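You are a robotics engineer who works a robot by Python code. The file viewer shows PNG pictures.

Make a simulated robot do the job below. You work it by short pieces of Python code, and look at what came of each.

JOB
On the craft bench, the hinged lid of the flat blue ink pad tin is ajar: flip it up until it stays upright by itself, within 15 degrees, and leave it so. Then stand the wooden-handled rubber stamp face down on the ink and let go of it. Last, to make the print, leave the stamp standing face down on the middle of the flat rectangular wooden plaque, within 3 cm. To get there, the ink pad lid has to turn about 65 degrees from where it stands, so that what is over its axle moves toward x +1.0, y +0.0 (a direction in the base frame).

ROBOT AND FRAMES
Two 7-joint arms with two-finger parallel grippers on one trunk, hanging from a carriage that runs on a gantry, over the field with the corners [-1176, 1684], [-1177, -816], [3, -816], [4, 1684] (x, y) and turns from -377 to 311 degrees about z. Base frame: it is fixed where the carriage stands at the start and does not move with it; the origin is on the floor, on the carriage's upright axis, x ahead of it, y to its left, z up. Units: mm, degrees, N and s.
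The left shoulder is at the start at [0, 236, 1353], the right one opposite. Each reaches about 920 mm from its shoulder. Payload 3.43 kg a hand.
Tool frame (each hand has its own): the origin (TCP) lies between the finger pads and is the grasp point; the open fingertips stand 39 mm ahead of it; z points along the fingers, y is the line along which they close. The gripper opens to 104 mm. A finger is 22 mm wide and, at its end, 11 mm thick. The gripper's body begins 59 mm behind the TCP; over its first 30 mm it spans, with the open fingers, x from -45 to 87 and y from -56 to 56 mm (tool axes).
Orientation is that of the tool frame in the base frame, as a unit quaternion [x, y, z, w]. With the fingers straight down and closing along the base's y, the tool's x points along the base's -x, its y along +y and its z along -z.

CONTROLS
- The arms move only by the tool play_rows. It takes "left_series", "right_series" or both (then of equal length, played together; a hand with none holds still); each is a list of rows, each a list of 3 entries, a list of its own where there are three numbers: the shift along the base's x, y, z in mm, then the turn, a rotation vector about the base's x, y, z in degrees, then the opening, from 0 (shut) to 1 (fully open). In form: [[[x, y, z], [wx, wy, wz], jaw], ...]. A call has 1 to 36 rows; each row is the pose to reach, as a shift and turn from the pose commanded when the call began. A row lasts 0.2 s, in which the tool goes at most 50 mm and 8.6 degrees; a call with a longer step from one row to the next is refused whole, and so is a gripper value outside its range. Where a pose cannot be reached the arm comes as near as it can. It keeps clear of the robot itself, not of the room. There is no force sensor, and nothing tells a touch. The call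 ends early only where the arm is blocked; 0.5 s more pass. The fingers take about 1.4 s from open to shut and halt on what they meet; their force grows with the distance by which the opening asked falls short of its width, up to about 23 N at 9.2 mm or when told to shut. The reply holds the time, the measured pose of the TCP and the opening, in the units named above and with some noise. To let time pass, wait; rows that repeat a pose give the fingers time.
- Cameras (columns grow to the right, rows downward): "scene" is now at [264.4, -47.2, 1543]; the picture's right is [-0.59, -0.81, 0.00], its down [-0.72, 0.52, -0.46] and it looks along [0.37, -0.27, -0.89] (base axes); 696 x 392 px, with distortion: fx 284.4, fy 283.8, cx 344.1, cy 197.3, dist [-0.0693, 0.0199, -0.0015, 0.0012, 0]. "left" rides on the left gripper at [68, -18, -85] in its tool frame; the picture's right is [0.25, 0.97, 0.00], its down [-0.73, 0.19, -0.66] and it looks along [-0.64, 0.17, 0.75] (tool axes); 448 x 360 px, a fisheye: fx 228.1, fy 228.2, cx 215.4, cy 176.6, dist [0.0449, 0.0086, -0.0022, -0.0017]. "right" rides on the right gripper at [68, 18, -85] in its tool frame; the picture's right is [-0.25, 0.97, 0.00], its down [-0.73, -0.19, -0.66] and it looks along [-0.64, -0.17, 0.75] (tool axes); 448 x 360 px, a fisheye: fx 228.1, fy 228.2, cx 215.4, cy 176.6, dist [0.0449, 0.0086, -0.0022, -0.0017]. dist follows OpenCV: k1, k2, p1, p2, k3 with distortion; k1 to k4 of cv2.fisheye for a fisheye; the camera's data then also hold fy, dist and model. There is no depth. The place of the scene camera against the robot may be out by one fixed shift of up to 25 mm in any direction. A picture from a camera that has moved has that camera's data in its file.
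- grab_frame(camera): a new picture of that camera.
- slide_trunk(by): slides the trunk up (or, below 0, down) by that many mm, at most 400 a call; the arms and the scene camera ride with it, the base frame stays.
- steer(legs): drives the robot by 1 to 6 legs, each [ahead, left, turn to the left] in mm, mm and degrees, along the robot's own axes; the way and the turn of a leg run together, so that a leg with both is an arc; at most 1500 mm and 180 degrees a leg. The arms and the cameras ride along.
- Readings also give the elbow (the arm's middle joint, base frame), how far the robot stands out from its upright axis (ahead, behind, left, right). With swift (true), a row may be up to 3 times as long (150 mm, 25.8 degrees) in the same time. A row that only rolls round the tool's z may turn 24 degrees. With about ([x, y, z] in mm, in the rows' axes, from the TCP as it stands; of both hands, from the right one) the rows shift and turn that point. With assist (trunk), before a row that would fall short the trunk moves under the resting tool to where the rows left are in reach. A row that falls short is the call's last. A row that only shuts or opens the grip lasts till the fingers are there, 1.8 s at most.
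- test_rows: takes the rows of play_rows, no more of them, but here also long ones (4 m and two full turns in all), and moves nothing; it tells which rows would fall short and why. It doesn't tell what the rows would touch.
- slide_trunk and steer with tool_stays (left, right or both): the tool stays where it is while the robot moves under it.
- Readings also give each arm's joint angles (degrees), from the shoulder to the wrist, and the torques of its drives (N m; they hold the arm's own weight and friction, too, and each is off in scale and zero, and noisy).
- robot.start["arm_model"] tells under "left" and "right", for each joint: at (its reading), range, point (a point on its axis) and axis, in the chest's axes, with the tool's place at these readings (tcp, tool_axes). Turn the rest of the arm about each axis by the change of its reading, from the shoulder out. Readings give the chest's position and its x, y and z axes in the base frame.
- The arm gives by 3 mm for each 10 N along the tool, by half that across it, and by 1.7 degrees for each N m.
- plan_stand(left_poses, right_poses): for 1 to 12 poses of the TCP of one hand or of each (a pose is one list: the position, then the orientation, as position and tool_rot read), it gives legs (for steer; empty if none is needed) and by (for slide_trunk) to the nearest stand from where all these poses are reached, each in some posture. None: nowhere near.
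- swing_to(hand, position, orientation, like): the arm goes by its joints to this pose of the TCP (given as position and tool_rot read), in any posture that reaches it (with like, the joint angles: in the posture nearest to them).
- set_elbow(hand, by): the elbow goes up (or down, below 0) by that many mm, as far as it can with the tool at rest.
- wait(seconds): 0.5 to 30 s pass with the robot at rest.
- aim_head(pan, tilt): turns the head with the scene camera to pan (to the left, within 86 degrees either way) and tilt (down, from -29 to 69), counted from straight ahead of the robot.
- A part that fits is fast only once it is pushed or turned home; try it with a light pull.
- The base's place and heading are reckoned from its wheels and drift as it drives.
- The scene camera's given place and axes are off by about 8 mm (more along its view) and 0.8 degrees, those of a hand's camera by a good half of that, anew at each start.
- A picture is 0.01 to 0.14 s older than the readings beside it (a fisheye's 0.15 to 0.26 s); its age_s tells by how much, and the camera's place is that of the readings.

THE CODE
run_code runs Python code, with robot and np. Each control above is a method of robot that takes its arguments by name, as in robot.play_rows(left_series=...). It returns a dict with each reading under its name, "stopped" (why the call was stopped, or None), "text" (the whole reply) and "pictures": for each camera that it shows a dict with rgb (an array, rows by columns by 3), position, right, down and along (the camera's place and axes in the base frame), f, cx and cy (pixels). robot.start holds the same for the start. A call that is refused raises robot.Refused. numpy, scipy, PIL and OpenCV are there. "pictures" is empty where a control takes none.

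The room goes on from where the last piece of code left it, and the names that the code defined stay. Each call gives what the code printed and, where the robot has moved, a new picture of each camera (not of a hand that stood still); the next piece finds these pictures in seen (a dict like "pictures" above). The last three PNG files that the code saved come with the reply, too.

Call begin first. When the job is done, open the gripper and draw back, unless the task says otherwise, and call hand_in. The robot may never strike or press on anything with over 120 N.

Request:
begin()

```text
The code runs in /workdir/runs/start0.
time_s: 0.0
left_position: [514.6, -14.4, 1090.2]
left_tool_rot: [0.0, 1.0, 0.0, 0.0]
left_gripper_width: 104.0
left_joint angles: [-25.9, 22.2, 40.0, 55.9, 105.8, 163.9, 131.8]
left_joint torques: [-0.47, 21.0, 22.47, 7.01, 0.03, 0.15, -0.02]
left_elbow: [200.2, 139.2, 1159.3]
right_position: [282.5, -383.4, 1090.0]
right_tool_rot: [0.0, 1.0, 0.0, 0.0]
right_gripper_width: 104.1
right_joint angles: [27.7, -63.9, 94.1, 87.9, 105.8, 163.9, 78.2]
right_joint torques: [0.04, 5.41, 14.69, 9.16, -0.1, 0.04, -0.03]
right_elbow: [-27.5, -221.9, 1163.3]
trunk travel left (down, up): [-526.0, 114.0]
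robot x, y, heading: [-3.0, -5.2, -0.1]
stands out: [577.0, 216.0, 331.0, 450.0]
chest position: [-0.4, -0.2, 1353.1]
chest axes: [[1.0, 0.0, 0.0], [0.0, 1.0, 0.0], [0.0, 0.0, 1.0]]
head pan, tilt: [-36.2, 62.6]
at 0 s; pictures: scene, right, left
```

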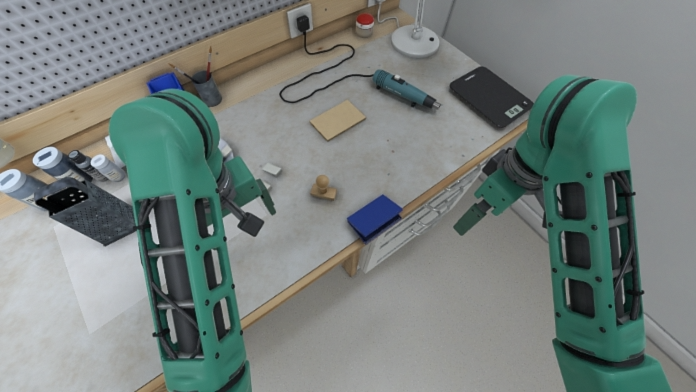

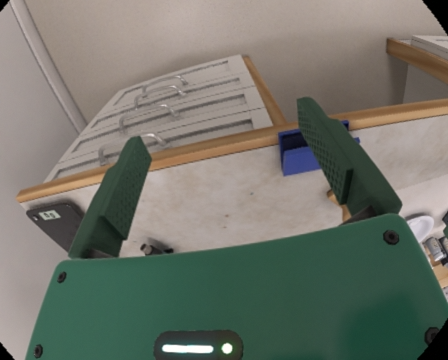

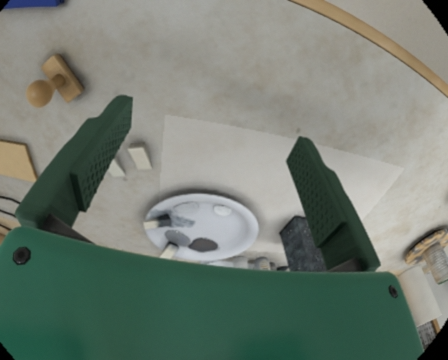

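```python
import numpy as np, cv2
from PIL import Image
S=robot.start
print(S.keys())
for k,v in S['pictures'].items():
    print(k,{a:(b if a!='rgb' else b.shape) for a,b in v.items()})
print(S['arm_model'])
def save(img,name,scale=3,crop=None):
    if crop is not None:
        x0,y0,x1,y1=crop; img=img[y0:y1,x0:x1]
    im=cv2.resize(np.ascontiguousarray(img),None,fx=scale,fy=scale,interpolation=cv2.INTER_CUBIC)
    Image.fromarray(im).save(name)
save(S['pictures']['scene']['rgb'],'a.png',6,(270,80,450,270))
save(S['pictures']['right']['rgb'],'b.png',6,(250,80,410,230))
```

```text
dict_keys(['stopped', 'text', 'time_s', 'left_position', 'left_tool_rot', 'left_gripper_width', 'left_joint angles', 'left_joint torques', 'left_elbow', 'right_position', 'right_tool_rot', 'right_gripper_width', 'right_joint angles', 'right_joint torques', 'right_elbow', 'trunk travel left (down, up)', 'robot x, y, heading', 'stands out', 'chest position', 'chest axes', 'head pan, tilt', 'pictures', 'arm_model'])
scene {'position': array([ 264.4,  -47.2, 1543. ]), 'right': array([-0.5912, -0.8066,  0.    ]), 'down': array([-0.7161,  0.5249, -0.4601]), 'along': array([ 0.3711, -0.272 , -0.8879]), 'f': 284.4, 'cx': 344.1, 'cy': 197.3, 'fy': 283.8, 'dist': array([-0.0693,  0.0199, -0.0015,  0.0012,  0.    ]), 'model': 'radial', 'age_s': 0.041, 'rgb': (392, 696, 3)}
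right {'position': array([ 213.9, -365.6, 1174.6]), 'right': array([ 2.538e-01,  9.672e-01, -2.000e-04]), 'down': array([ 0.7288, -0.1911,  0.6576]), 'along': array([ 0.636 , -0.1671, -0.7533]), 'f': 228.1, 'cx': 215.4, 'cy': 176.6, 'fy': 228.2, 'dist': array([ 0.0449,  0.0086, -0.0022, -0.0017]), 'model': 'fisheye', 'age_s': 0.231, 'rgb': (360, 448, 3)}
left {'position': array([ 447.5,  -31.5, 1175.9]), 'right': array([-2.522e-01,  9.677e-01, -5.000e-04]), 'down': array([0.7294, 0.1905, 0.657 ]), 'along': array([ 0.6359,  0.1653, -0.7539]), 'f': 228.1, 'cx': 215.4, 'cy': 176.6, 'fy': 228.2, 'dist': array([ 0.0449,  0.0086, -0.0022, -0.0017]), 'model': 'fisheye', 'age_s': 0.174, 'rgb': (360, 448, 3)}
{'left': {'at': [-25.94, 22.18, 39.99, 55.88, 105.83, 163.86, 131.77], 'range': [[-107.0, 107.0], [-66.0, 124.0], [-26.0, 95.0], [2.0, 147.0], [-164.0, 164.0], [-164.0, 164.0], [-172.0, 172.0]], 'point': [[0.0, 235.9, 102.8], [0.0, 235.9, 0.0], [54.9, 209.2, -149.7], [199.3, 139.0, -192.0], [310.8, 84.8, -168.4], [514.0, -14.1, -48.0], [514.0, -14.1, -118.0]], 'axis': [[0.0, 0.0, 1.0], [-0.4374, -0.8993, 0.0], [-0.4374, -0.8993, 0.0], [-0.4374, -0.8993, 0.0], [-0.7936, 0.386, -0.4704], [-0.646, 0.5769, 0.4999], [-0.0002, 0.0002, 1.0]], 'slides': [False, False, False, False, False, False, False], 'tcp': [514.0, -14.1, -262.5], 'tool_axes': [[-1.0, -0.0001, -0.0002], [-0.0001, 1.0, -0.0002], [0.0002, -0.0002, -1.0]]}, 'right': {'at': [27.67, -63.89, 94.07, 87.9, 105.85, 163.86, 78.17], 'range': [[-107.0, 107.0], [-66.0, 124.0], [-26.0, 95.0], [2.0, 147.0], [-164.0, 164.0], [-164.0, 164.0], [-172.0, 172.0]], 'point': [[0.0, -235.9, 102.8], [0.0, -235.9, 0.0], [-128.6, -168.5, -71.1], [-27.9, -221.3, -192.1], [81.9, -278.9, -168.5], [282.0, -383.8, -47.9], [282.1, -383.8, -117.9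]], 'axis': [[0.0, 0.0, -1.0], [-0.4644, -0.8856, 0.0], [-0.4644, -0.8856, 0.0], [-0.4644, -0.8856, 0.0], [0.7814, -0.4098, 0.4706], [0.8478, -0.1777, -0.4996], [0.0007, 0.0, -1.0]], 'slides': [False, False, False, False, False, False, False], 'tcp': [282.2, -383.8, -262.4], 'tool_axes': [[-1.0, 0.0003, -0.0007], [0.0002, 1.0, 0.0], [0.0007, 0.0, -1.0]]}}
at 0 s; pictures: a.png, b.png
```

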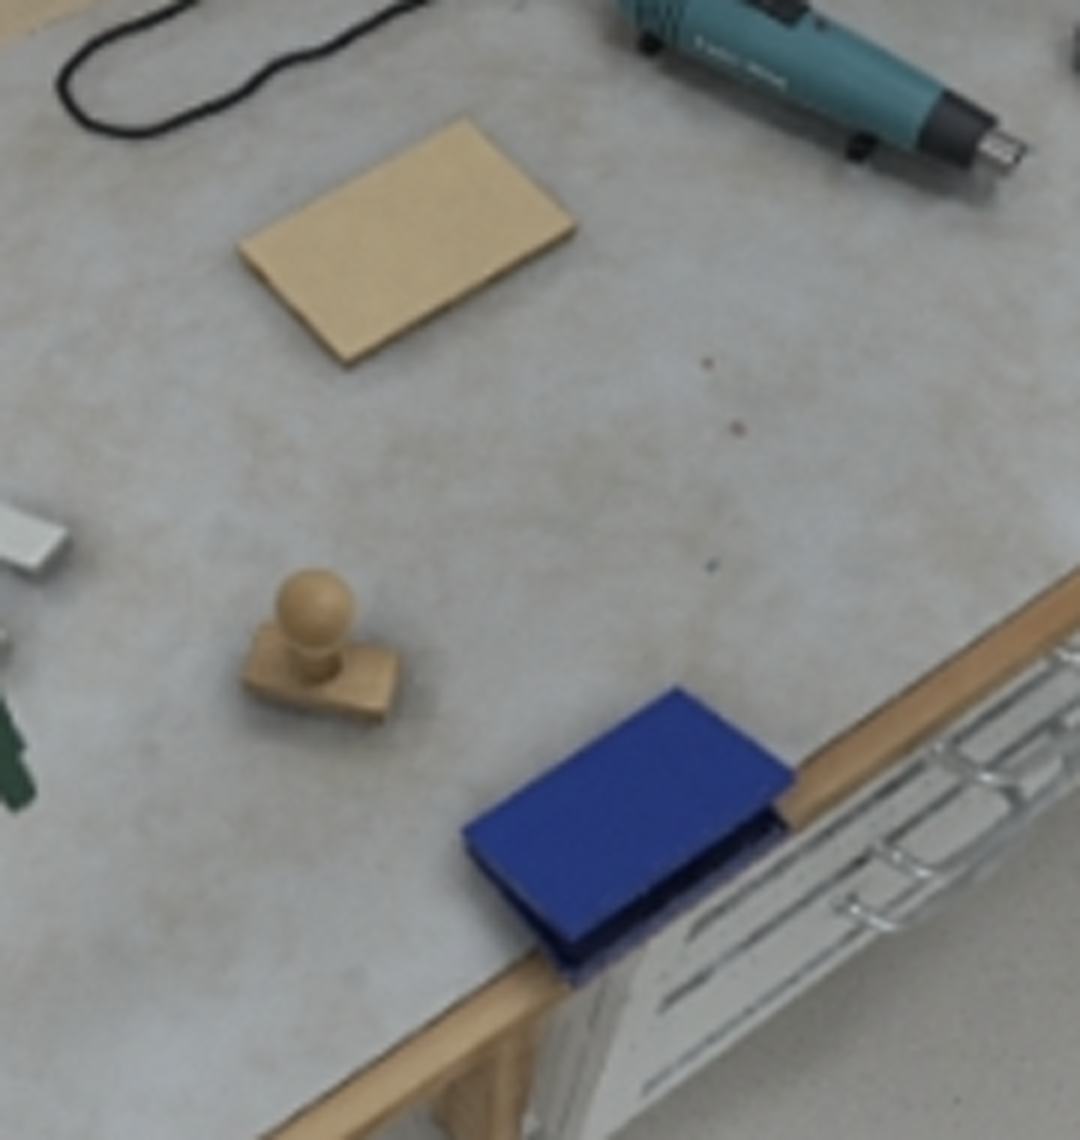

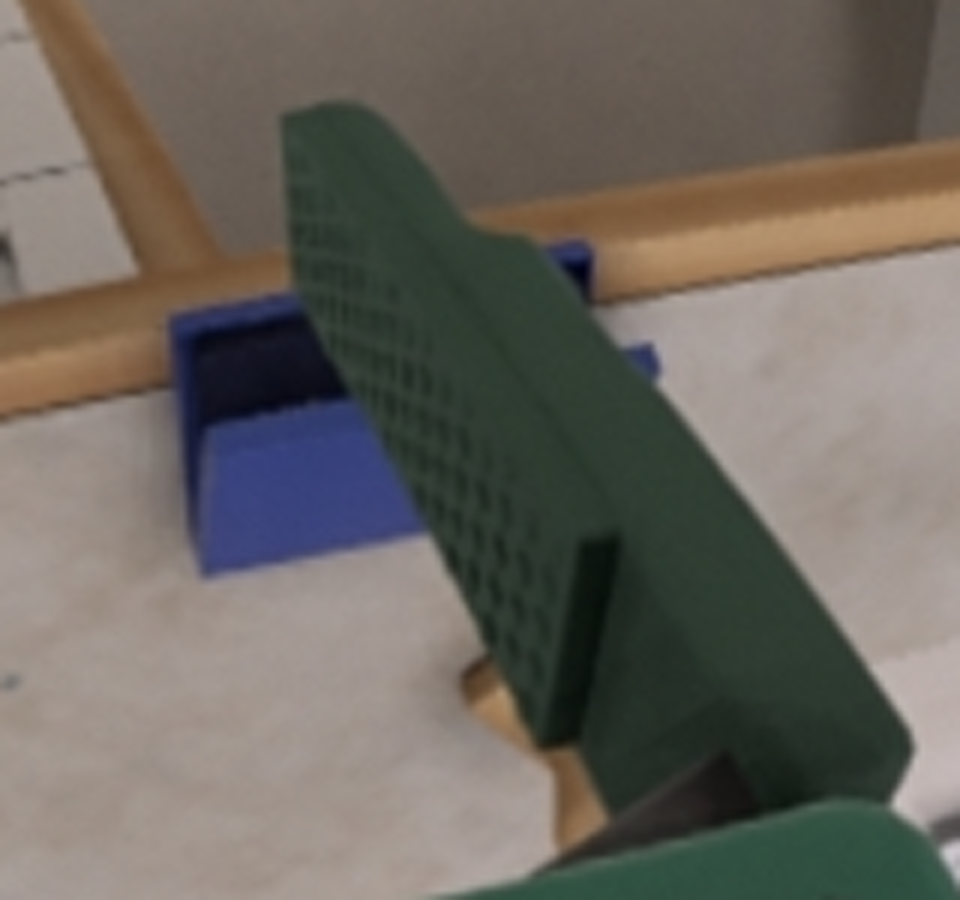

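```python
from scipy.spatial.transform import Rotation as Rot
def K_(c): return np.array([[c['f'],0,c['cx']],[0,c['fy'],c['cy']],[0,0,1.]])
def ray(c,u,v):
    p=np.array([[[u,v]]],float)
    if c['model']=='fisheye': n=cv2.fisheye.undistortPoints(p,K_(c),np.array(c['dist'],float).reshape(4,1))[0,0]
    else: n=cv2.undistortPointsIter(p,K_(c),np.array(c['dist'],float),None,None,(3,100,1e-9))[0,0]
    d=n[0]*np.array(c['right'])+n[1]*np.array(c['down'])+np.array(c['along'])
    return np.array(c['position'],float),d/np.linalg.norm(d)
def proj(c,P):
    P=np.atleast_2d(np.array(P,float))-c['position']
    Q=np.stack([P@c['right'],P@c['down'],P@c['along']],1)
    if c['model']=='fisheye':
        r=np.hypot(Q[:,0],Q[:,1]); th=np.arctan2(r,Q[:,2]); k=c['dist']
        td=th*(1+k[0]*th**2+k[1]*th**4+k[2]*th**6+k[3]*th**8)
        s=td/np.maximum(r,1e-9)
        return np.stack([c['f']*Q[:,0]*s+c['cx'],c['fy']*Q[:,1]*s+c['cy']],1)
    return cv2.projectPoints(Q.reshape(-1,1,3),np.zeros(3),np.zeros(3),K_(c),np.array(c['dist'],float))[0][:,0]
def onz(c,u,v,z):
    o,d=ray(c,u,v); return o+d*(z-o[2])/d[2]
def tri(obs):
    A=np.zeros((3,3));b=np.zeros(3);R=[]
    for c,u,v in obs:
        o,d=ray(c,u,v);M=np.eye(3)-np.outer(d,d);A+=M;b+=M@o;R.append((o,M))
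    p=np.linalg.solve(A,b)
    return p.round(1),[round(float(np.linalg.norm(M@(p-o))),1) for o,M in R]
np.set_printoptions(suppress=True,precision=2,linewidth=150)
P0=S['pictures'];sc,rc,lc=P0['scene'],P0['right'],P0['left']
def cp(x,y,crop,s): return (crop[0]+(x+.5)/s-.5,crop[1]+(y+.5)/s-.5)
a=lambda x,y:(sc,*cp(x,y,(270,80),6))
b=lambda x,y:(rc,*cp(x,y,(250,80),6))
print('lid hinge right',tri([a(678,688),b(203,577)]))
print('lid front right',tri([a(796,776),b(207,428)]))
print('lid front left',tri([a(570,940),b(655,345)]))
print('base front right',tri([a(790,828),b(168,318)]))
print('base front left',tri([a(573,985),b(590,242)]))
print('knob',tri([a(315,607),(lc,39.5,93)]))
print('spot',tri([a(712,566),b(10,683)]))
save(lc['rgb'],'a.png',5,(0,0,200,200))
```

```text
lid hinge right (array([ 476. , -322.4,  903.1]), [6.3, 6.3])
lid front right (array([ 407.8, -323.1,  929.1]), [7.2, 7.2])
lid front left (array([ 407.5, -210.4,  929.1]), [5.9, 5.9])
base front right (array([ 400.5, -323. ,  891.9]), [6.9, 6.9])
base front left (array([ 400.6, -209.9,  891.8]), [6.2, 6.2])
knob (array([ 563.1, -206.7,  966.8]), [7.3, 7.3])
spot (array([ 521.3, -381.8,  885.1]), [6.8, 6.8])
at 0 s; pictures: a.png
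```

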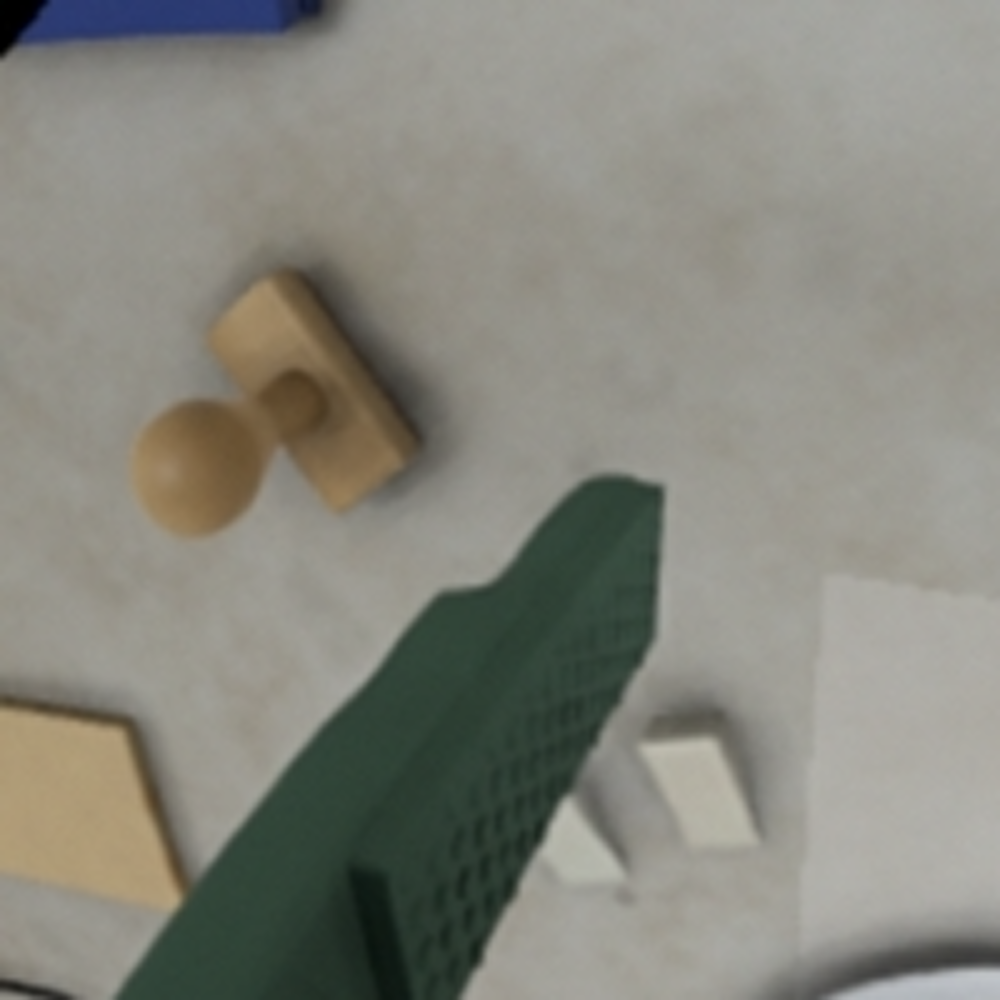

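```python
last={'r':S}
def pose(h,r=None):
    r=r or last['r']
    return np.array(r[h+'_position'],float),Rot.from_quat(r[h+'_tool_rot'])
cmd={h:pose(h) for h in('left','right')}
grip={'left':1.0,'right':1.0}
def mkrows(h,p,R=None,g=None,step=35,astep=7,hold=1):
    p0,R0=cmd[h]; R=R0 if R is None else R
    g=grip[h] if g is None else g
    dp=np.array(p,float)-p0; rv=(R*R0.inv()).as_rotvec(degrees=True)
    n=int(max(1,np.ceil(np.linalg.norm(dp)/step),np.ceil(np.linalg.norm(rv)/astep)))
    rows=[[(dp*i/n).tolist(),(rv*i/n).tolist(),g] for i in range(1,n+1)]
    return rows+[rows[-1]]*hold,R,g
def rep(r,h):
    p,R=pose(h,r)
    print(h,'pos',p,'z',R.as_matrix()[:,2],'y',R.as_matrix()[:,1],'w',r[h+'_gripper_width'],'stopped',r['stopped'],'J',r[h+'_joint angles'])
def move(h,p,R=None,g=None,step=35,astep=7,hold=1,**kw):
    rows,R,g=mkrows(h,p,R,g,step,astep,hold)
    r=robot.play_rows(**{h+'_series':rows},**kw)
    last['r']=r; grip[h]=g
    pm,Rm=pose(h,r)
    if r['stopped'] or np.linalg.norm(pm-p)>6:
        print('!!',r['text']); cmd[h]=(pm,Rm)
    else: cmd[h]=(np.array(p,float),R)
    rep(r,h); return r
def grab(c):
    return robot.grab_frame(camera=c)['pictures'][c]
move('right',[330,-270,1025]); robot.wait(seconds=0.5); v1=grab('right')
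move('right',[430,-270,1025]); robot.wait(seconds=0.5); v2=grab('right')
save(v1['rgb'],'a.png',3); save(v2['rgb'],'b.png',3)
```

```text
right pos [ 329.3 -271.  1023.6] z [-0. -0. -1.] y [ 0.  1. -0.] w 104.1 stopped None J [6.0, -47.3, 69.1, 94.3, 112.1, 156.9, 106.2]
right pos [ 429.7 -271.4 1024. ] z [ 0.  0. -1.] y [0. 1. 0.] w 104.1 stopped None J [4.6, -25.0, 68.4, 70.0, 118.4, 149.7, 113.8]
at 4 s; pictures: scene, right, a.png, b.png
```

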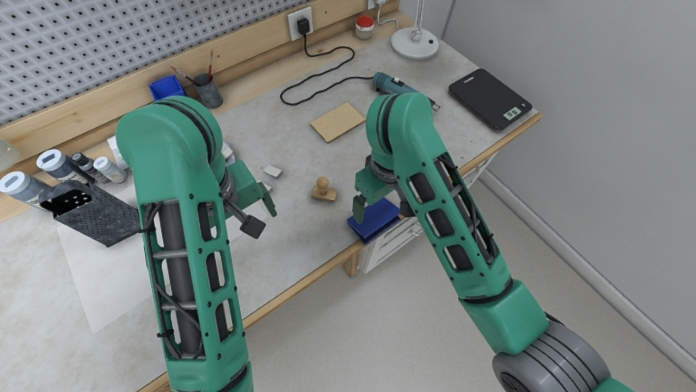

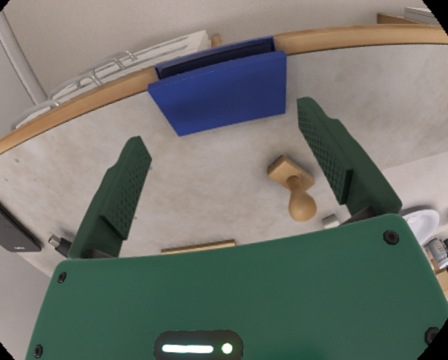

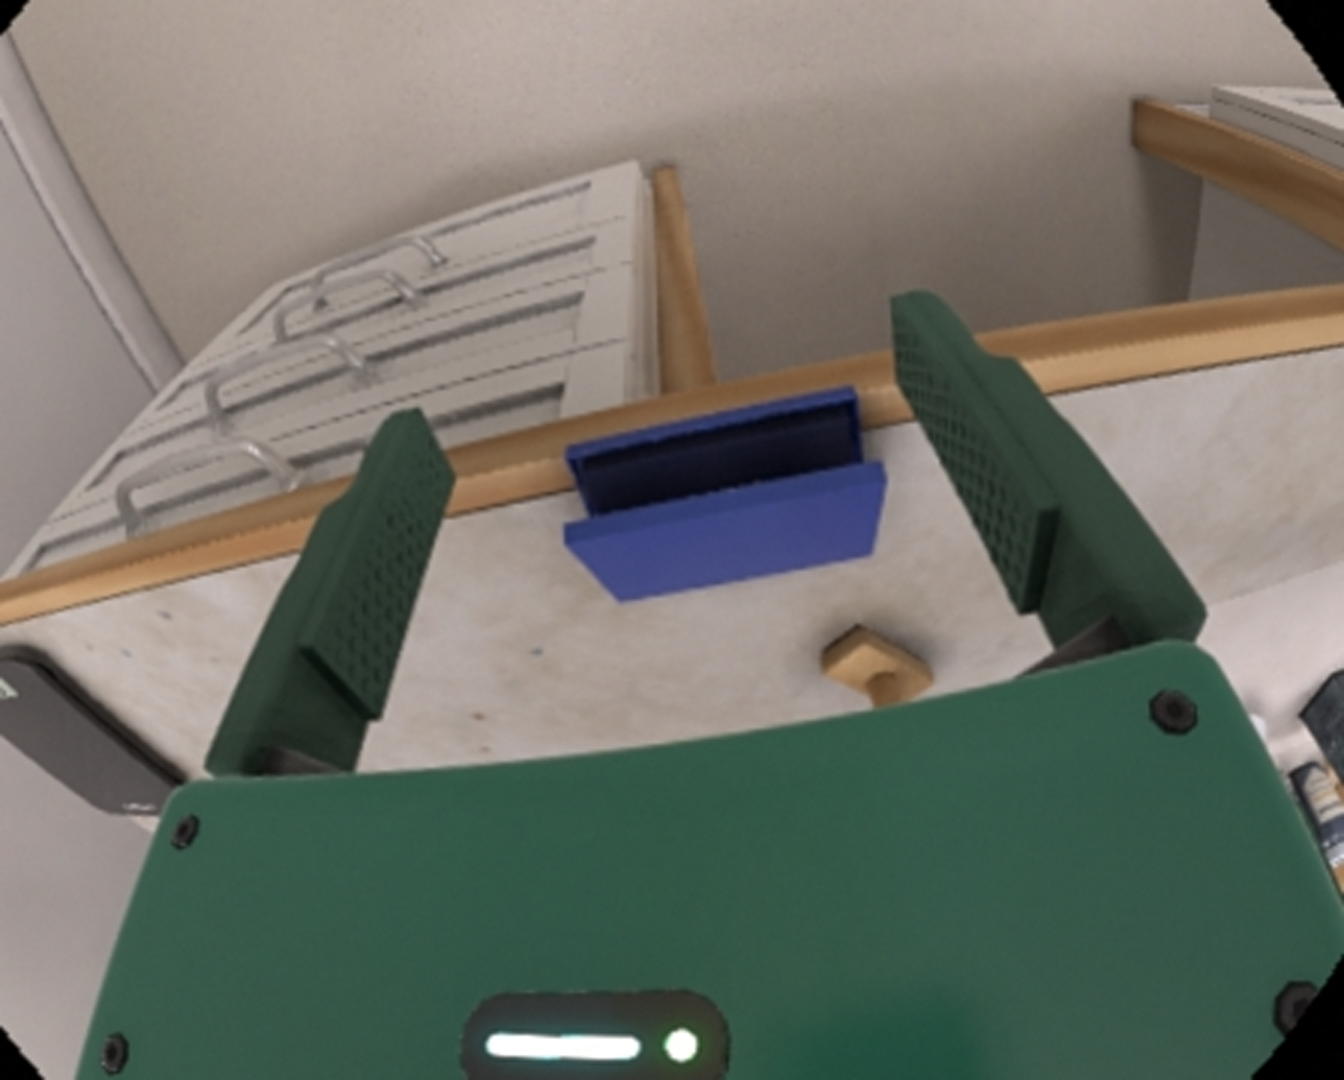

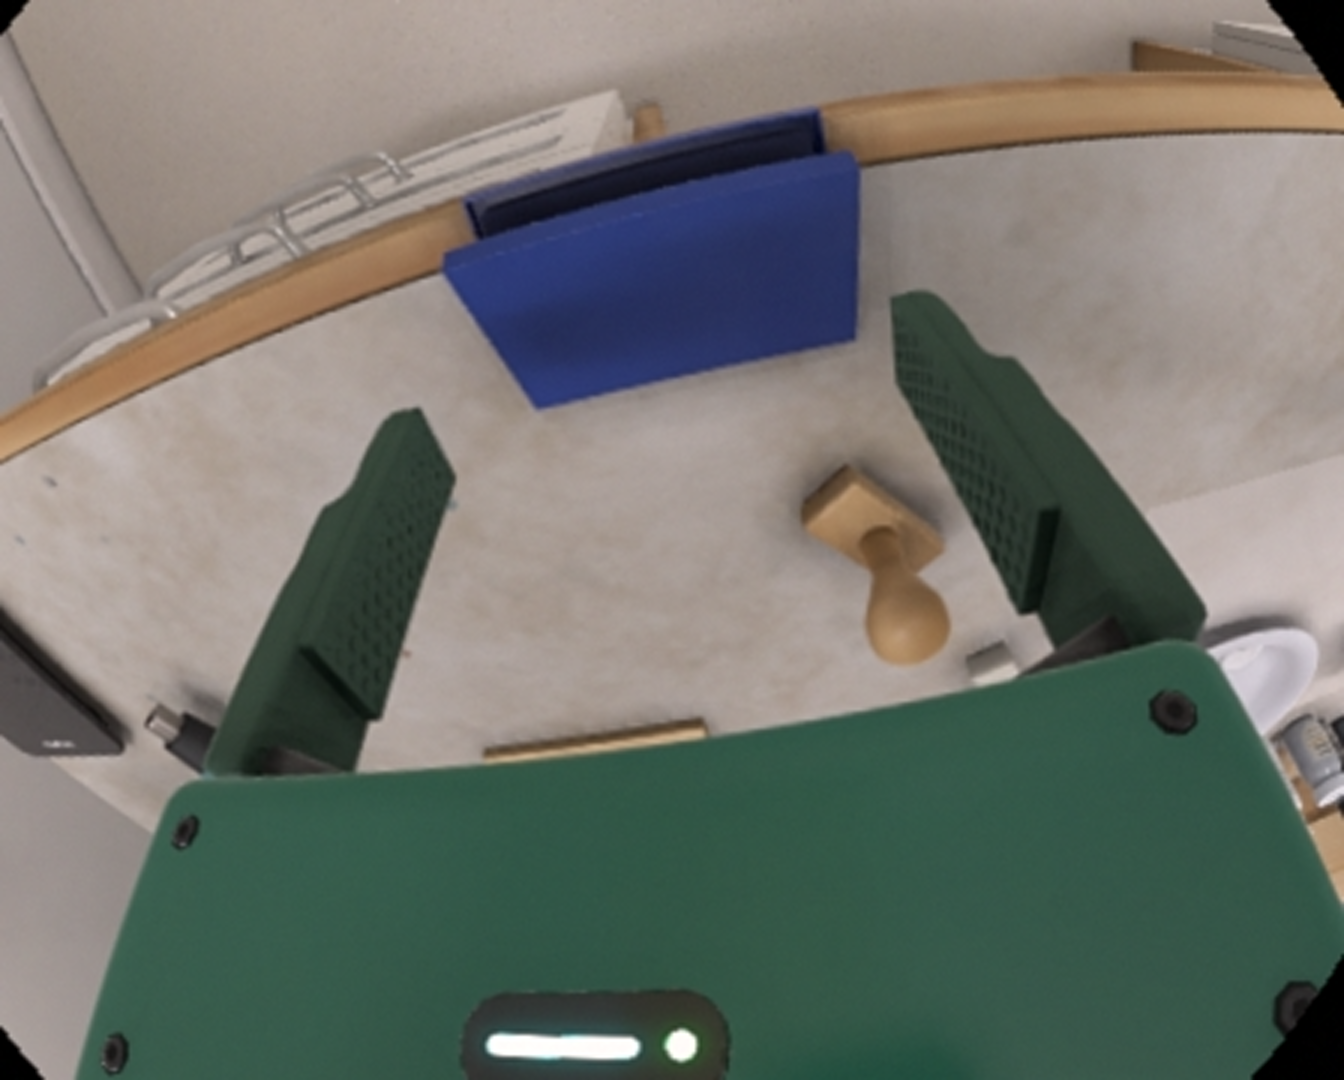

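```python
def look(h): 
    robot.wait(seconds=0.5); return grab(h)
move('right',[430,-270,1070],hold=0)
move('right',[530,-270,1070]); v3=look('right')
move('right',[650,-290,1070]); v4=look('right')
save(v3['rgb'],'a.png',3); save(v4['rgb'],'b.png',3)
A=lambda c,x,y:(c,*cp(x,y,(0,0),3))
print('lid hinge R',tri([A(v1,620,602),A(v2,538,409),b(203,577)]))
print('lid hinge L',tri([A(v1,873,554),A(v2,856,339)]))
print('lid front top R',tri([A(v1,565,543),A(v2,444,269)]))
print('lid front bot R',tri([A(v1,565,524),A(v2,446,254)]))
print('lid front top L',tri([A(v1,886,481),A(v2,860,168)]))
print('lid front bot L',tri([A(v1,881,462),A(v2,852,152)]))
print('base front top R',tri([A(v1,566,458),A(v2,464,202)]))
print('base front top L',tri([A(v1,857,396),A(v2,821,111)]))
print('spot',tri([A(v1,537,652),A(v2,453,505),b(10,683)]))
print('spot2',tri([A(v1,478,716),A(v2,406,654)]))
print('spot3',tri([A(v1,165,614),A(v2,50,482)]))
```

```text
right pos [ 428.5 -271.3 1070.1] z [ 0.  0. -1.] y [0. 1. 0.] w 104.1 stopped None J [4.6, -27.4, 78.7, 64.7, 112.6, 156.5, 108.0]
right pos [ 528.6 -270.1 1071.2] z [ 0.  0. -1.] y [0. 1. 0.] w 104.1 stopped None J [3.6, 1.8, 63.1, 47.7, 119.9, 147.9, 116.2]
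right pos [ 650.4 -288.6 1069.7] z [ 0.  0. -1.] y [0. 1. 0.] w 104.1 stopped None J [4.7, 43.2, 30.6, 27.8, 134.9, 127.0, 130.2]
lid hinge R (array([ 469.3, -319.2,  904.7]), [1.0, 0.2, 1.2])
lid hinge L (array([ 468.2, -209. ,  907. ]), [0.0, 0.0])
lid front top R (array([ 404.2, -318.3,  937.6]), [0.4, 0.4])
lid front bot R (array([ 402.2, -318.6,  930.1]), [0.1, 0.1])
lid front top L (array([ 404.6, -209.7,  938.2]), [0.4, 0.4])
lid front bot L (array([ 401.8, -209.5,  931.5]), [0.4, 0.4])
base front top R (array([ 395.1, -318.4,  899.9]), [0.4, 0.4])
base front top L (array([ 395.2, -209.2,  899.6]), [0.4, 0.4])
spot (array([ 512.9, -377. ,  887.5]), [1.1, 0.5, 0.9])
spot2 (array([ 677. , -507.7,  810.1]), [6.7, 6.7])
spot3 (array([ 437.6, -583.3,  889.9]), [0.1, 0.1])
at 8 s; pictures: scene, right, a.png, b.png
```

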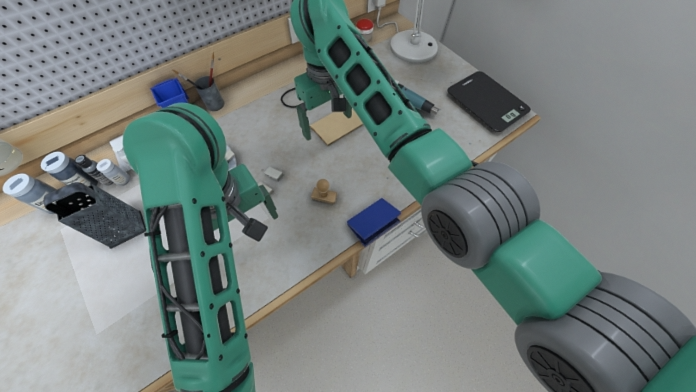

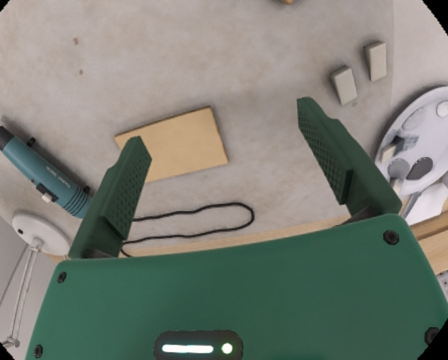

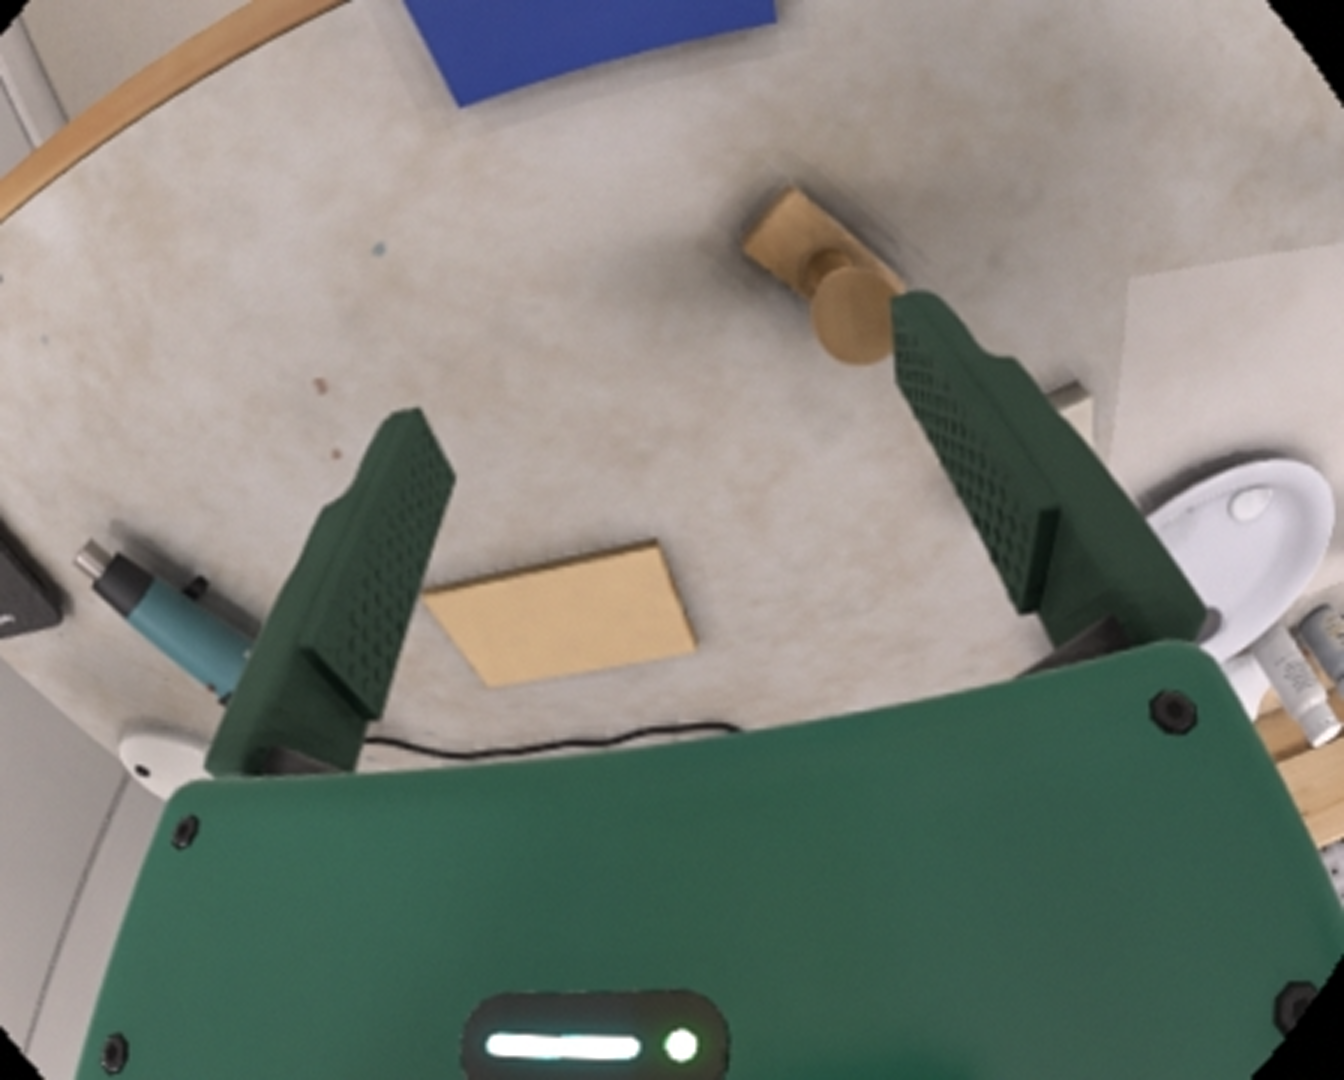

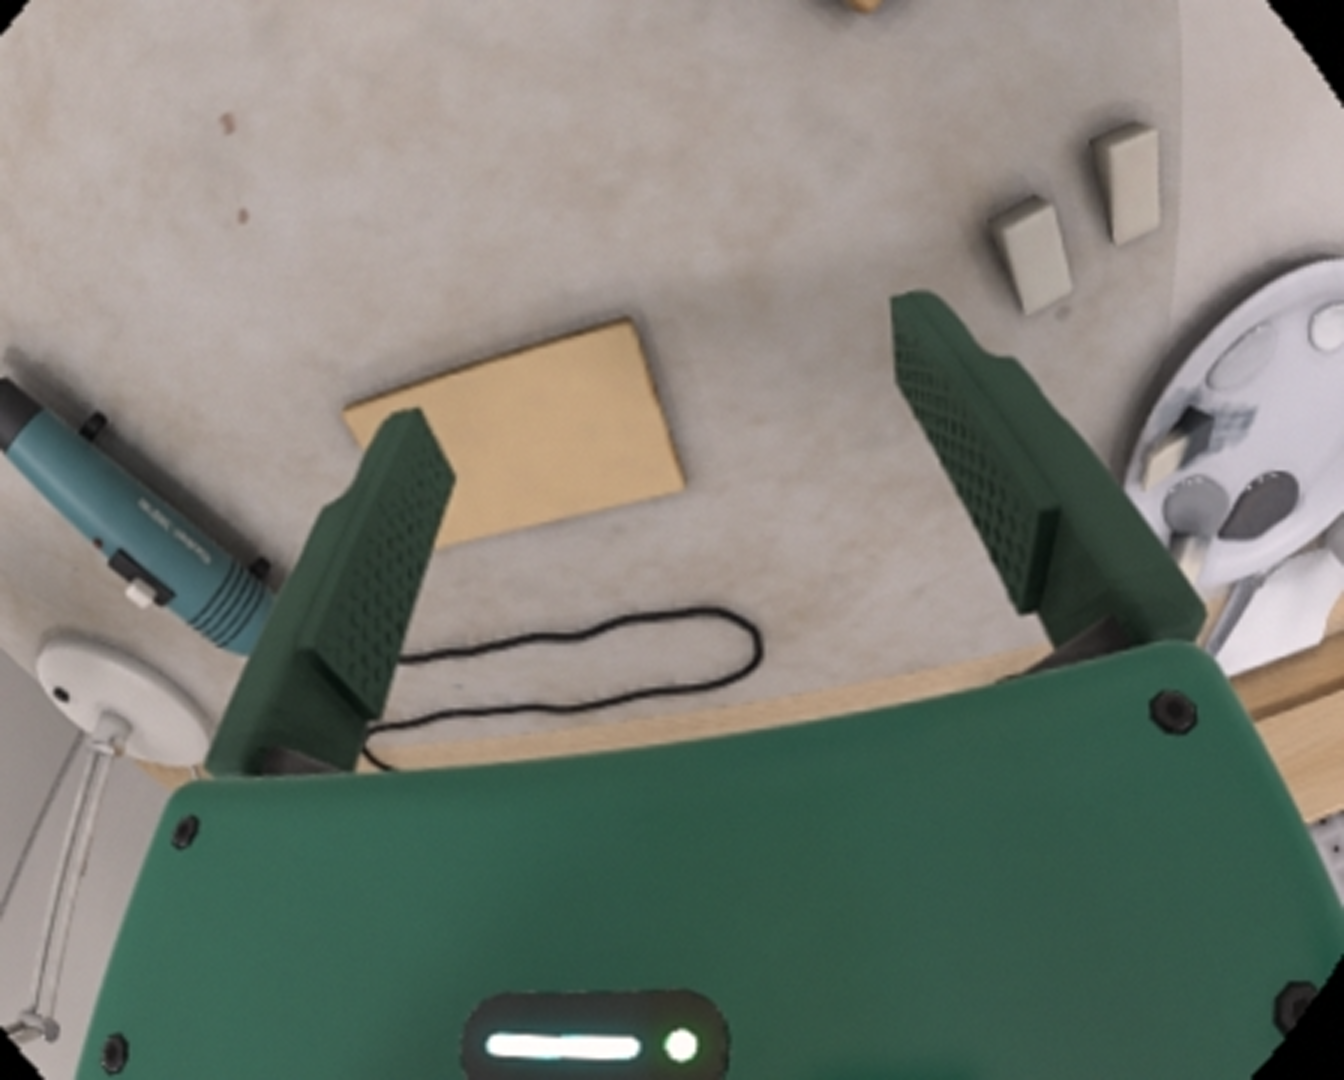

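```python
print('spots',tri([A(v1,537,652),A(v2,453,505),A(v3,379,248)]),tri([A(v3,320,385),A(v4,227,124),A(v1,478,716)]),tri([A(v3,336,454),A(v4,243,216),A(v2,406,654)]))
print('hinge R',tri([A(v1,620,602),A(v2,538,409),A(v3,461,107)]),'L',tri([A(v1,873,554),A(v2,856,339),A(v3,777,22)]))
print('plaque',tri([A(v3,657,545),A(v4,630,321)]),tri([A(v3,696,651),A(v4,685,488)]),tri([A(v3,423,598),A(v4,343,412)]))
print('knob',tri([A(v2,908,622),A(v3,860,316),(lc,39.5,93)]),tri([A(v2,908,622),A(v3,860,316)]))
print('stamp corners',tri([A(v1,862,640),A(v2,852,480),A(v3,796,191)]),tri([A(v1,823,668),A(v2,805,525),A(v3,744,249)]))
save(v2['rgb'],'a.png',10,(255,140,335,230)); save(v3['rgb'],'b.png',10,(235,50,315,130))
def frame(z,y):
    z=np.array(z,float);z/=np.linalg.norm(z);y=np.array(y,float);y-=z*(y@z);y/=np.linalg.norm(y)
    return Rot.from_matrix(np.stack([np.cross(y,z),y,z],1))
def test(h,p,R):
    p0,R0=cmd[h]
    r=robot.test_rows(**{h+'_series':[[(np.array(p)-p0).tolist(),(R*R0.inv()).as_rotvec(degrees=True).tolist(),1.0]]})
    return r['text']
for pit in (0,20,40):
    z=[np.cos(np.radians(pit)),0,-np.sin(np.radians(pit))]
    for y in([0,0,1],[0,0,-1],[0,1,0],[0,-1,0]):
        print(pit,y,test('right',[370,-264,960],frame(z,y)))
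```

```text
spots (array([ 508.5, -374.2,  893. ]), [0.6, 1.0, 0.4]) (array([ 558.8, -433.2,  890.9]), [0.9, 0.9, 0.7]) (array([ 596.1, -445.7,  890.6]), [0.8, 0.7, 0.7])
hinge R (array([ 467.3, -318. ,  908.3]), [0.4, 0.3, 0.3]) L (array([ 467.5, -209. ,  908. ]), [0.3, 0.3, 0.5])
plaque (array([ 691.4, -305.7,  894.1]), [0.1, 0.1]) (array([ 780.1, -303.4,  895.5]), [0.5, 0.5]) (array([ 694.9, -444.1,  896.9]), [0.1, 0.1])
knob (array([ 556.4, -207.5,  958.4]), [3.0, 1.0, 2.9]) (array([ 560.1, -205.4,  951.8]), [0.3, 0.3])
stamp corners (array([ 528.2, -214.1,  904.4]), [1.2, 0.6, 1.7]) (array([ 546.8, -235.3,  903.2]), [0.5, 0.8, 0.2])
0 [0, 0, 1] right hand would fall short: row 1 (row 1: joint 5 at its end (1 is at the shoulder); short by 205.0 mm and 81.0 degrees; another posture of the arm reaches the last pose; with assist the robot looks for a place from which the rows are in reach)
0 [0, 0, -1] right hand would fall short: row 1 (row 1: joint 7 at its end (1 is at the shoulder); short by 36.0 mm and 15.0 degrees; another posture of the arm reaches the last pose; with assist the robot looks for a place from which the rows are in reach)
0 [0, 1, 0] right hand would fall short: row 1 (row 1: joint 5 at its end (1 is at the shoulder); short by 143.0 mm and 43.0 degrees; another posture of the arm reaches the last pose; with assist the robot looks for a place from which the rows are in reach)
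0 [0, -1, 0] right hand would fall short: row 1 (row 1: joint 5 at its end (1 is at the shoulder); short by 219.0 mm and 131.0 degrees; another posture of the arm reaches the last pose; with assist the robot looks for a place from which the rows are in reach)
20 [0, 0, 1] right hand would fall short: row 1 (row 1: joint 5, 7 at its end (1 is at the shoulder); short by 169.0 mm and 61.0 degrees; another posture of the arm reaches the last pose; with assist the robot looks for a place from which the rows are in reach)
20 [0, 0, -1] right hand would fall short: row 1 (row 1: joint 2, 5 at its end (1 is at the shoulder); short by 31.0 mm and 11.0 degrees; another posture of the arm reaches the last pose; with assist the robot looks for a place from which the rows are in reach)
20 [0, 1, 0] right hand would fall short: row 1 (row 1: joint 5 at its end (1 is at the shoulder); short by 105.0 mm and 24.0 degrees; another posture of the arm reaches the last pose; with assist the robot looks for a place from which the rows are in reach)
20 [0, -1, 0] right hand would fall short: row 1 (row 1: joint 5, 7 at its end (1 is at the shoulder); short by 208.0 mm and 124.0 degrees; another posture of the arm reaches the last pose; with assist the robot looks for a place from which the rows are in reach)
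40 [0, 0, 1] right hand would fall short: row 1 (row 1: joint 7 at its end (1 is at the shoulder); short by 165.0 mm and 55.0 degrees; another posture of the arm reaches the last pose; with assist the robot looks for a place from which the rows are in reach)
40 [0, 0, -1] right hand would fall short: row 1 (row 1: joint 5 at its end (1 is at the shoulder); short by 23.0 mm and 8.0 degrees; another posture of the arm reaches the last pose; with assist the robot looks for a place from which the rows are in reach)
40 [0, 1, 0] right hand would fall short: row 1 (row 1: joint 3, 4, 5 at its end (1 is at the shoulder); short by 32.0 mm and 6.0 degrees; another posture of the arm reaches the last pose; with assist the robot looks for a place from which the rows are in reach)
40 [0, -1, 0] right hand would fall short: row 1 (row 1: joint 7 at its end (1 is at the shoulder); short by 209.0 mm and 125.0 degrees; the last pose is in reach with the trunk moved by -50.0 mm; with assist the robot looks for a place from which the rows are in reach)
at 8 s; pictures: scene, a.png, b.png
```

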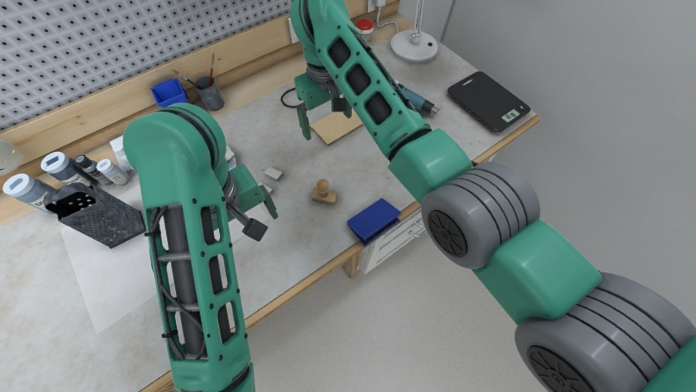

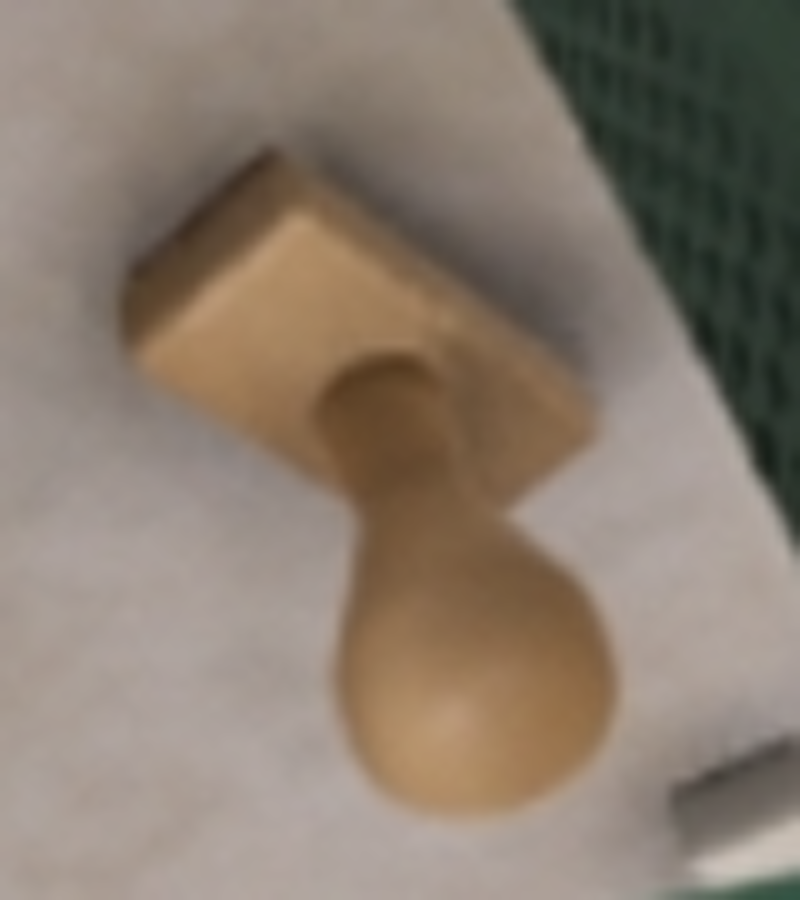

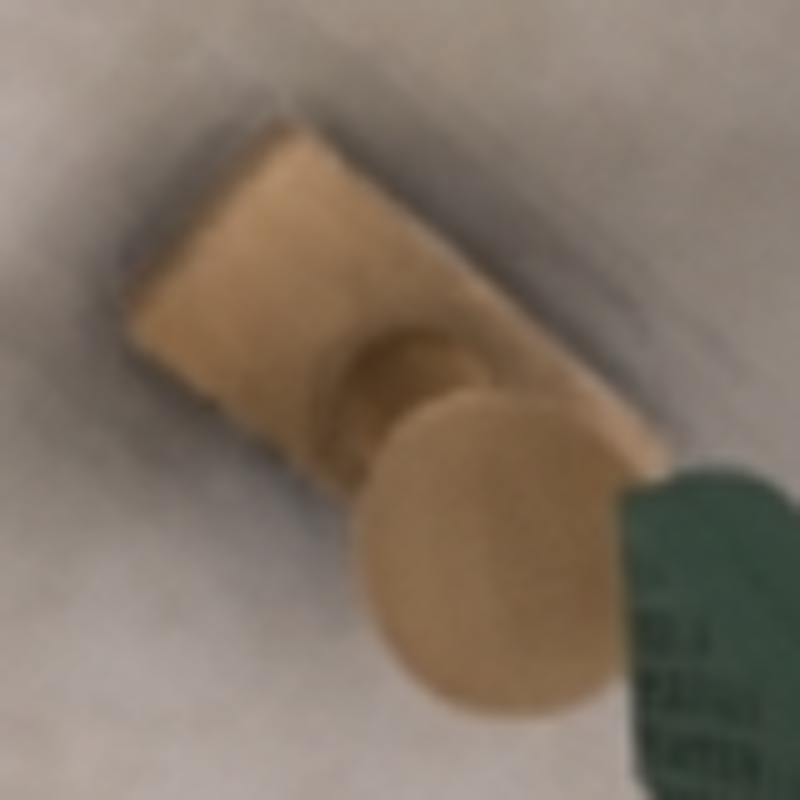

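```python
from scipy.optimize import least_squares
AM=S['arm_model']
def fk(h,q,chest):
    m=AM[h];Rr=np.eye(3);t=np.zeros(3);pts=[]
    for i in range(7):
        a_=np.array(m['axis'][i]);p=np.array(m['point'][i])
        pts.append(Rr@p+t+chest)
        Ri=Rot.from_rotvec(a_/np.linalg.norm(a_)*np.radians(q[i]-m['at'][i])).as_matrix()
        t=Rr@(p-Ri@p)+t;Rr=Rr@Ri
    return Rr@np.array(m['tcp'])+t+chest,Rr@np.array(m['tool_axes']).T,np.array(pts)
r=robot.wait(seconds=0.5);print(r['text'])
print(fk('right',r['right_joint angles'],np.array(r['chest position']))[:2])
def ik(h,p,R,chest,q0):
    rg=np.array(AM[h]['range'])
    def f(q):
        pp,RR,_=fk(h,q,chest)
        return np.r_[pp-p,5*(Rot.from_matrix(RR)*R.inv()).as_rotvec(degrees=True),0.02*(q-rg.mean(1))/(rg[:,1]-rg[:,0])*100]
    s=least_squares(f,np.clip(q0,rg[:,0]+1,rg[:,1]-1),bounds=(rg[:,0],rg[:,1]),max_nfev=60)
    return s.x,np.linalg.norm(s.fun[:6]),np.min(np.minimum(s.x-rg[:,0],rg[:,1]-s.x))
def Rp(pit,y=(0,0,-1)): return frame([np.cos(np.radians(pit)),0,-np.sin(np.radians(pit))],y)
rng=np.random.default_rng(0);rg=np.array(AM['right']['range'])
for back,zc in((0,1353),(150,1353),(150,1253)):
    ch=np.array([-back,0,zc])
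    seen_=[]
    for k in range(10):
        q0=np.array(r['right_joint angles']) if k==0 else rng.uniform(rg[:,0],rg[:,1])
        q,e,mg=ik('right',np.array([390,-264,970]),Rp(25),ch,q0)
        if e<1 and all(np.abs(q-x).max()>20 for x in seen_):
            seen_.append(q);print(back,zc,k,q.round(),round(mg),fk('right',q,ch)[2][3].round())
```

```text
time_s: 8.5
left_position: [514.6, -14.4, 1090.2]
left_tool_rot: [0.0, 1.0, 0.0, 0.0]
left_gripper_width: 104.0
left_joint angles: [-25.9, 22.8, 34.5, 59.7, 109.5, 159.9, 135.5]
left_joint torques: [-0.84, 20.49, 22.27, 7.5, 0.03, 0.05, -0.05]
left_elbow: [196.6, 142.0, 1166.2]
right_position: [650.3, -288.6, 1069.4]
right_tool_rot: [0.0, 1.0, 0.0, 0.0]
right_gripper_width: 104.1
right_joint angles: [4.7, 43.1, 30.6, 27.9, 134.9, 127.0, 130.2]
right_joint torques: [0.04, 26.56, 17.7, 9.81, -0.07, 0.05, -0.02]
right_elbow: [275.3, -258.8, 1243.3]
trunk travel left (down, up): [-542.0, 98.0]
robot x, y, heading: [-3.0, -5.2, -0.1]
stands out: [714.0, 95.0, 331.0, 355.0]
chest position: [0.8, -0.3, 1372.2]
chest axes: [[1.0, 0.0, 0.0], [0.0, 1.0, 0.0], [0.0, 0.0, 1.0]]
head pan, tilt: [-36.2, 62.6]
(array([ 651.24, -289.77, 1069.19]), array([[-1.,  0., -0.],
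       [ 0.,  1., -0.],
       [ 0., -0., -1.]]))
0 1353 3 [   8.  -57.   28.  117.   25.  -29. -102.] 9 [-177. -211. 1104.]
150 1353 1 [  5. -28.  31.  95.  18. -38. -89.] 38 [-182. -233. 1051.]
150 1253 4 [  5. -27.  35. 105.  20. -55. -81.] 39 [-166. -235.  954.]
at 8 s; pictures: scene
```

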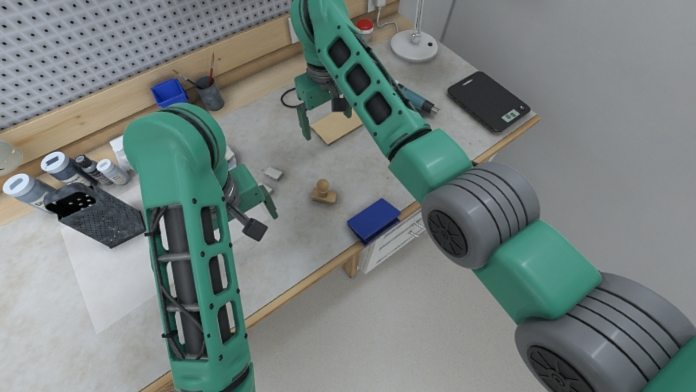

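```python
def sync(r):
    last['r']=r
    for h in cmd: cmd[h]=pose(h,r)
move('right',[430,-290,1110],hold=0)
r=robot.steer(legs=[[-180,0,0]]);sync(r);print(r['text'])
ch=np.array(r['chest position'])
q,e,mg=ik('right',np.array([260,-264,1070]),Rp(25),ch,[5,-28,31,95,18,-38,-89]);print(q,e,mg)
for p,pit in(([300,-264,1000],25),([400,-264,975],25),([440,-264,1030],25),([450,-264,1020],45)):
    print(ik('right',np.array(p),Rp(pit),ch,q))
```

```text
right pos [ 430.8 -289.6 1111.5] z [ 0.01 -0.   -1.  ] y [ 0.  1. -0.] w 104.1 stopped None J [7.1, -28.2, 87.4, 58.3, 108.9, 160.7, 101.7]
time_s: 12.0
left_position: [334.2, -11.8, 1091.3]
left_tool_rot: [-0.002, 1.0, 0.0, 0.0]
left_gripper_width: 104.0
left_joint angles: [-25.9, 23.0, 33.1, 60.6, 110.7, 158.6, 136.6]
left_joint torques: [0.05, 20.91, 22.05, 7.36, -0.09, 0.17, -0.11]
left_elbow: [16.0, 139.9, 1169.6]
right_position: [252.2, -287.3, 1109.9]
right_tool_rot: [-0.002, 1.0, 0.0, 0.0]
right_gripper_width: 104.1
right_joint angles: [7.1, -28.1, 87.7, 57.8, 108.6, 160.9, 101.5]
right_joint torques: [-0.02, 12.36, 17.13, 8.96, -0.11, 0.09, -0.06]
right_elbow: [-96.8, -245.0, 1187.4]
trunk travel left (down, up): [-551.0, 89.0]
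robot x, y, heading: [-183.2, -1.2, 0.1]
stands out: [577.0, 153.0, 331.0, 356.0]
chest position: [-179.1, -0.9, 1377.8]
chest axes: [[1.0, 0.0046, -0.0001], [-0.0046, 1.0, 0.0], [0.0001, 0.0, 1.0]]
head pan, tilt: [-36.2, 62.6]
[  6.34 -47.96  32.2  120.11  21.08 -46.33 -87.54] 0.004091199185669109 18.040033125021814
(array([  5.45, -40.02,  30.96, 105.11,  18.88, -36.53, -91.06]), np.float64(0.003779882840295391), np.float64(25.980714294728593))
(array([  4.04, -20.17,  29.44,  85.4 ,  16.25, -34.7 , -89.22]), np.float64(0.0028352631591926987), np.float64(45.83124822393994))
(array([  3.66, -12.89,  30.9 ,  84.17,  16.74, -43.4 , -84.66]), np.float64(0.0022254833569182036), np.float64(53.105174681958324))
(array([  3.26,  -1.84,  31.64,  77.67,  23.14, -73.66, -72.98]), np.float64(0.0014204796293010645), np.float64(57.63875043193431))
at 12 s; pictures: scene, right, left
```

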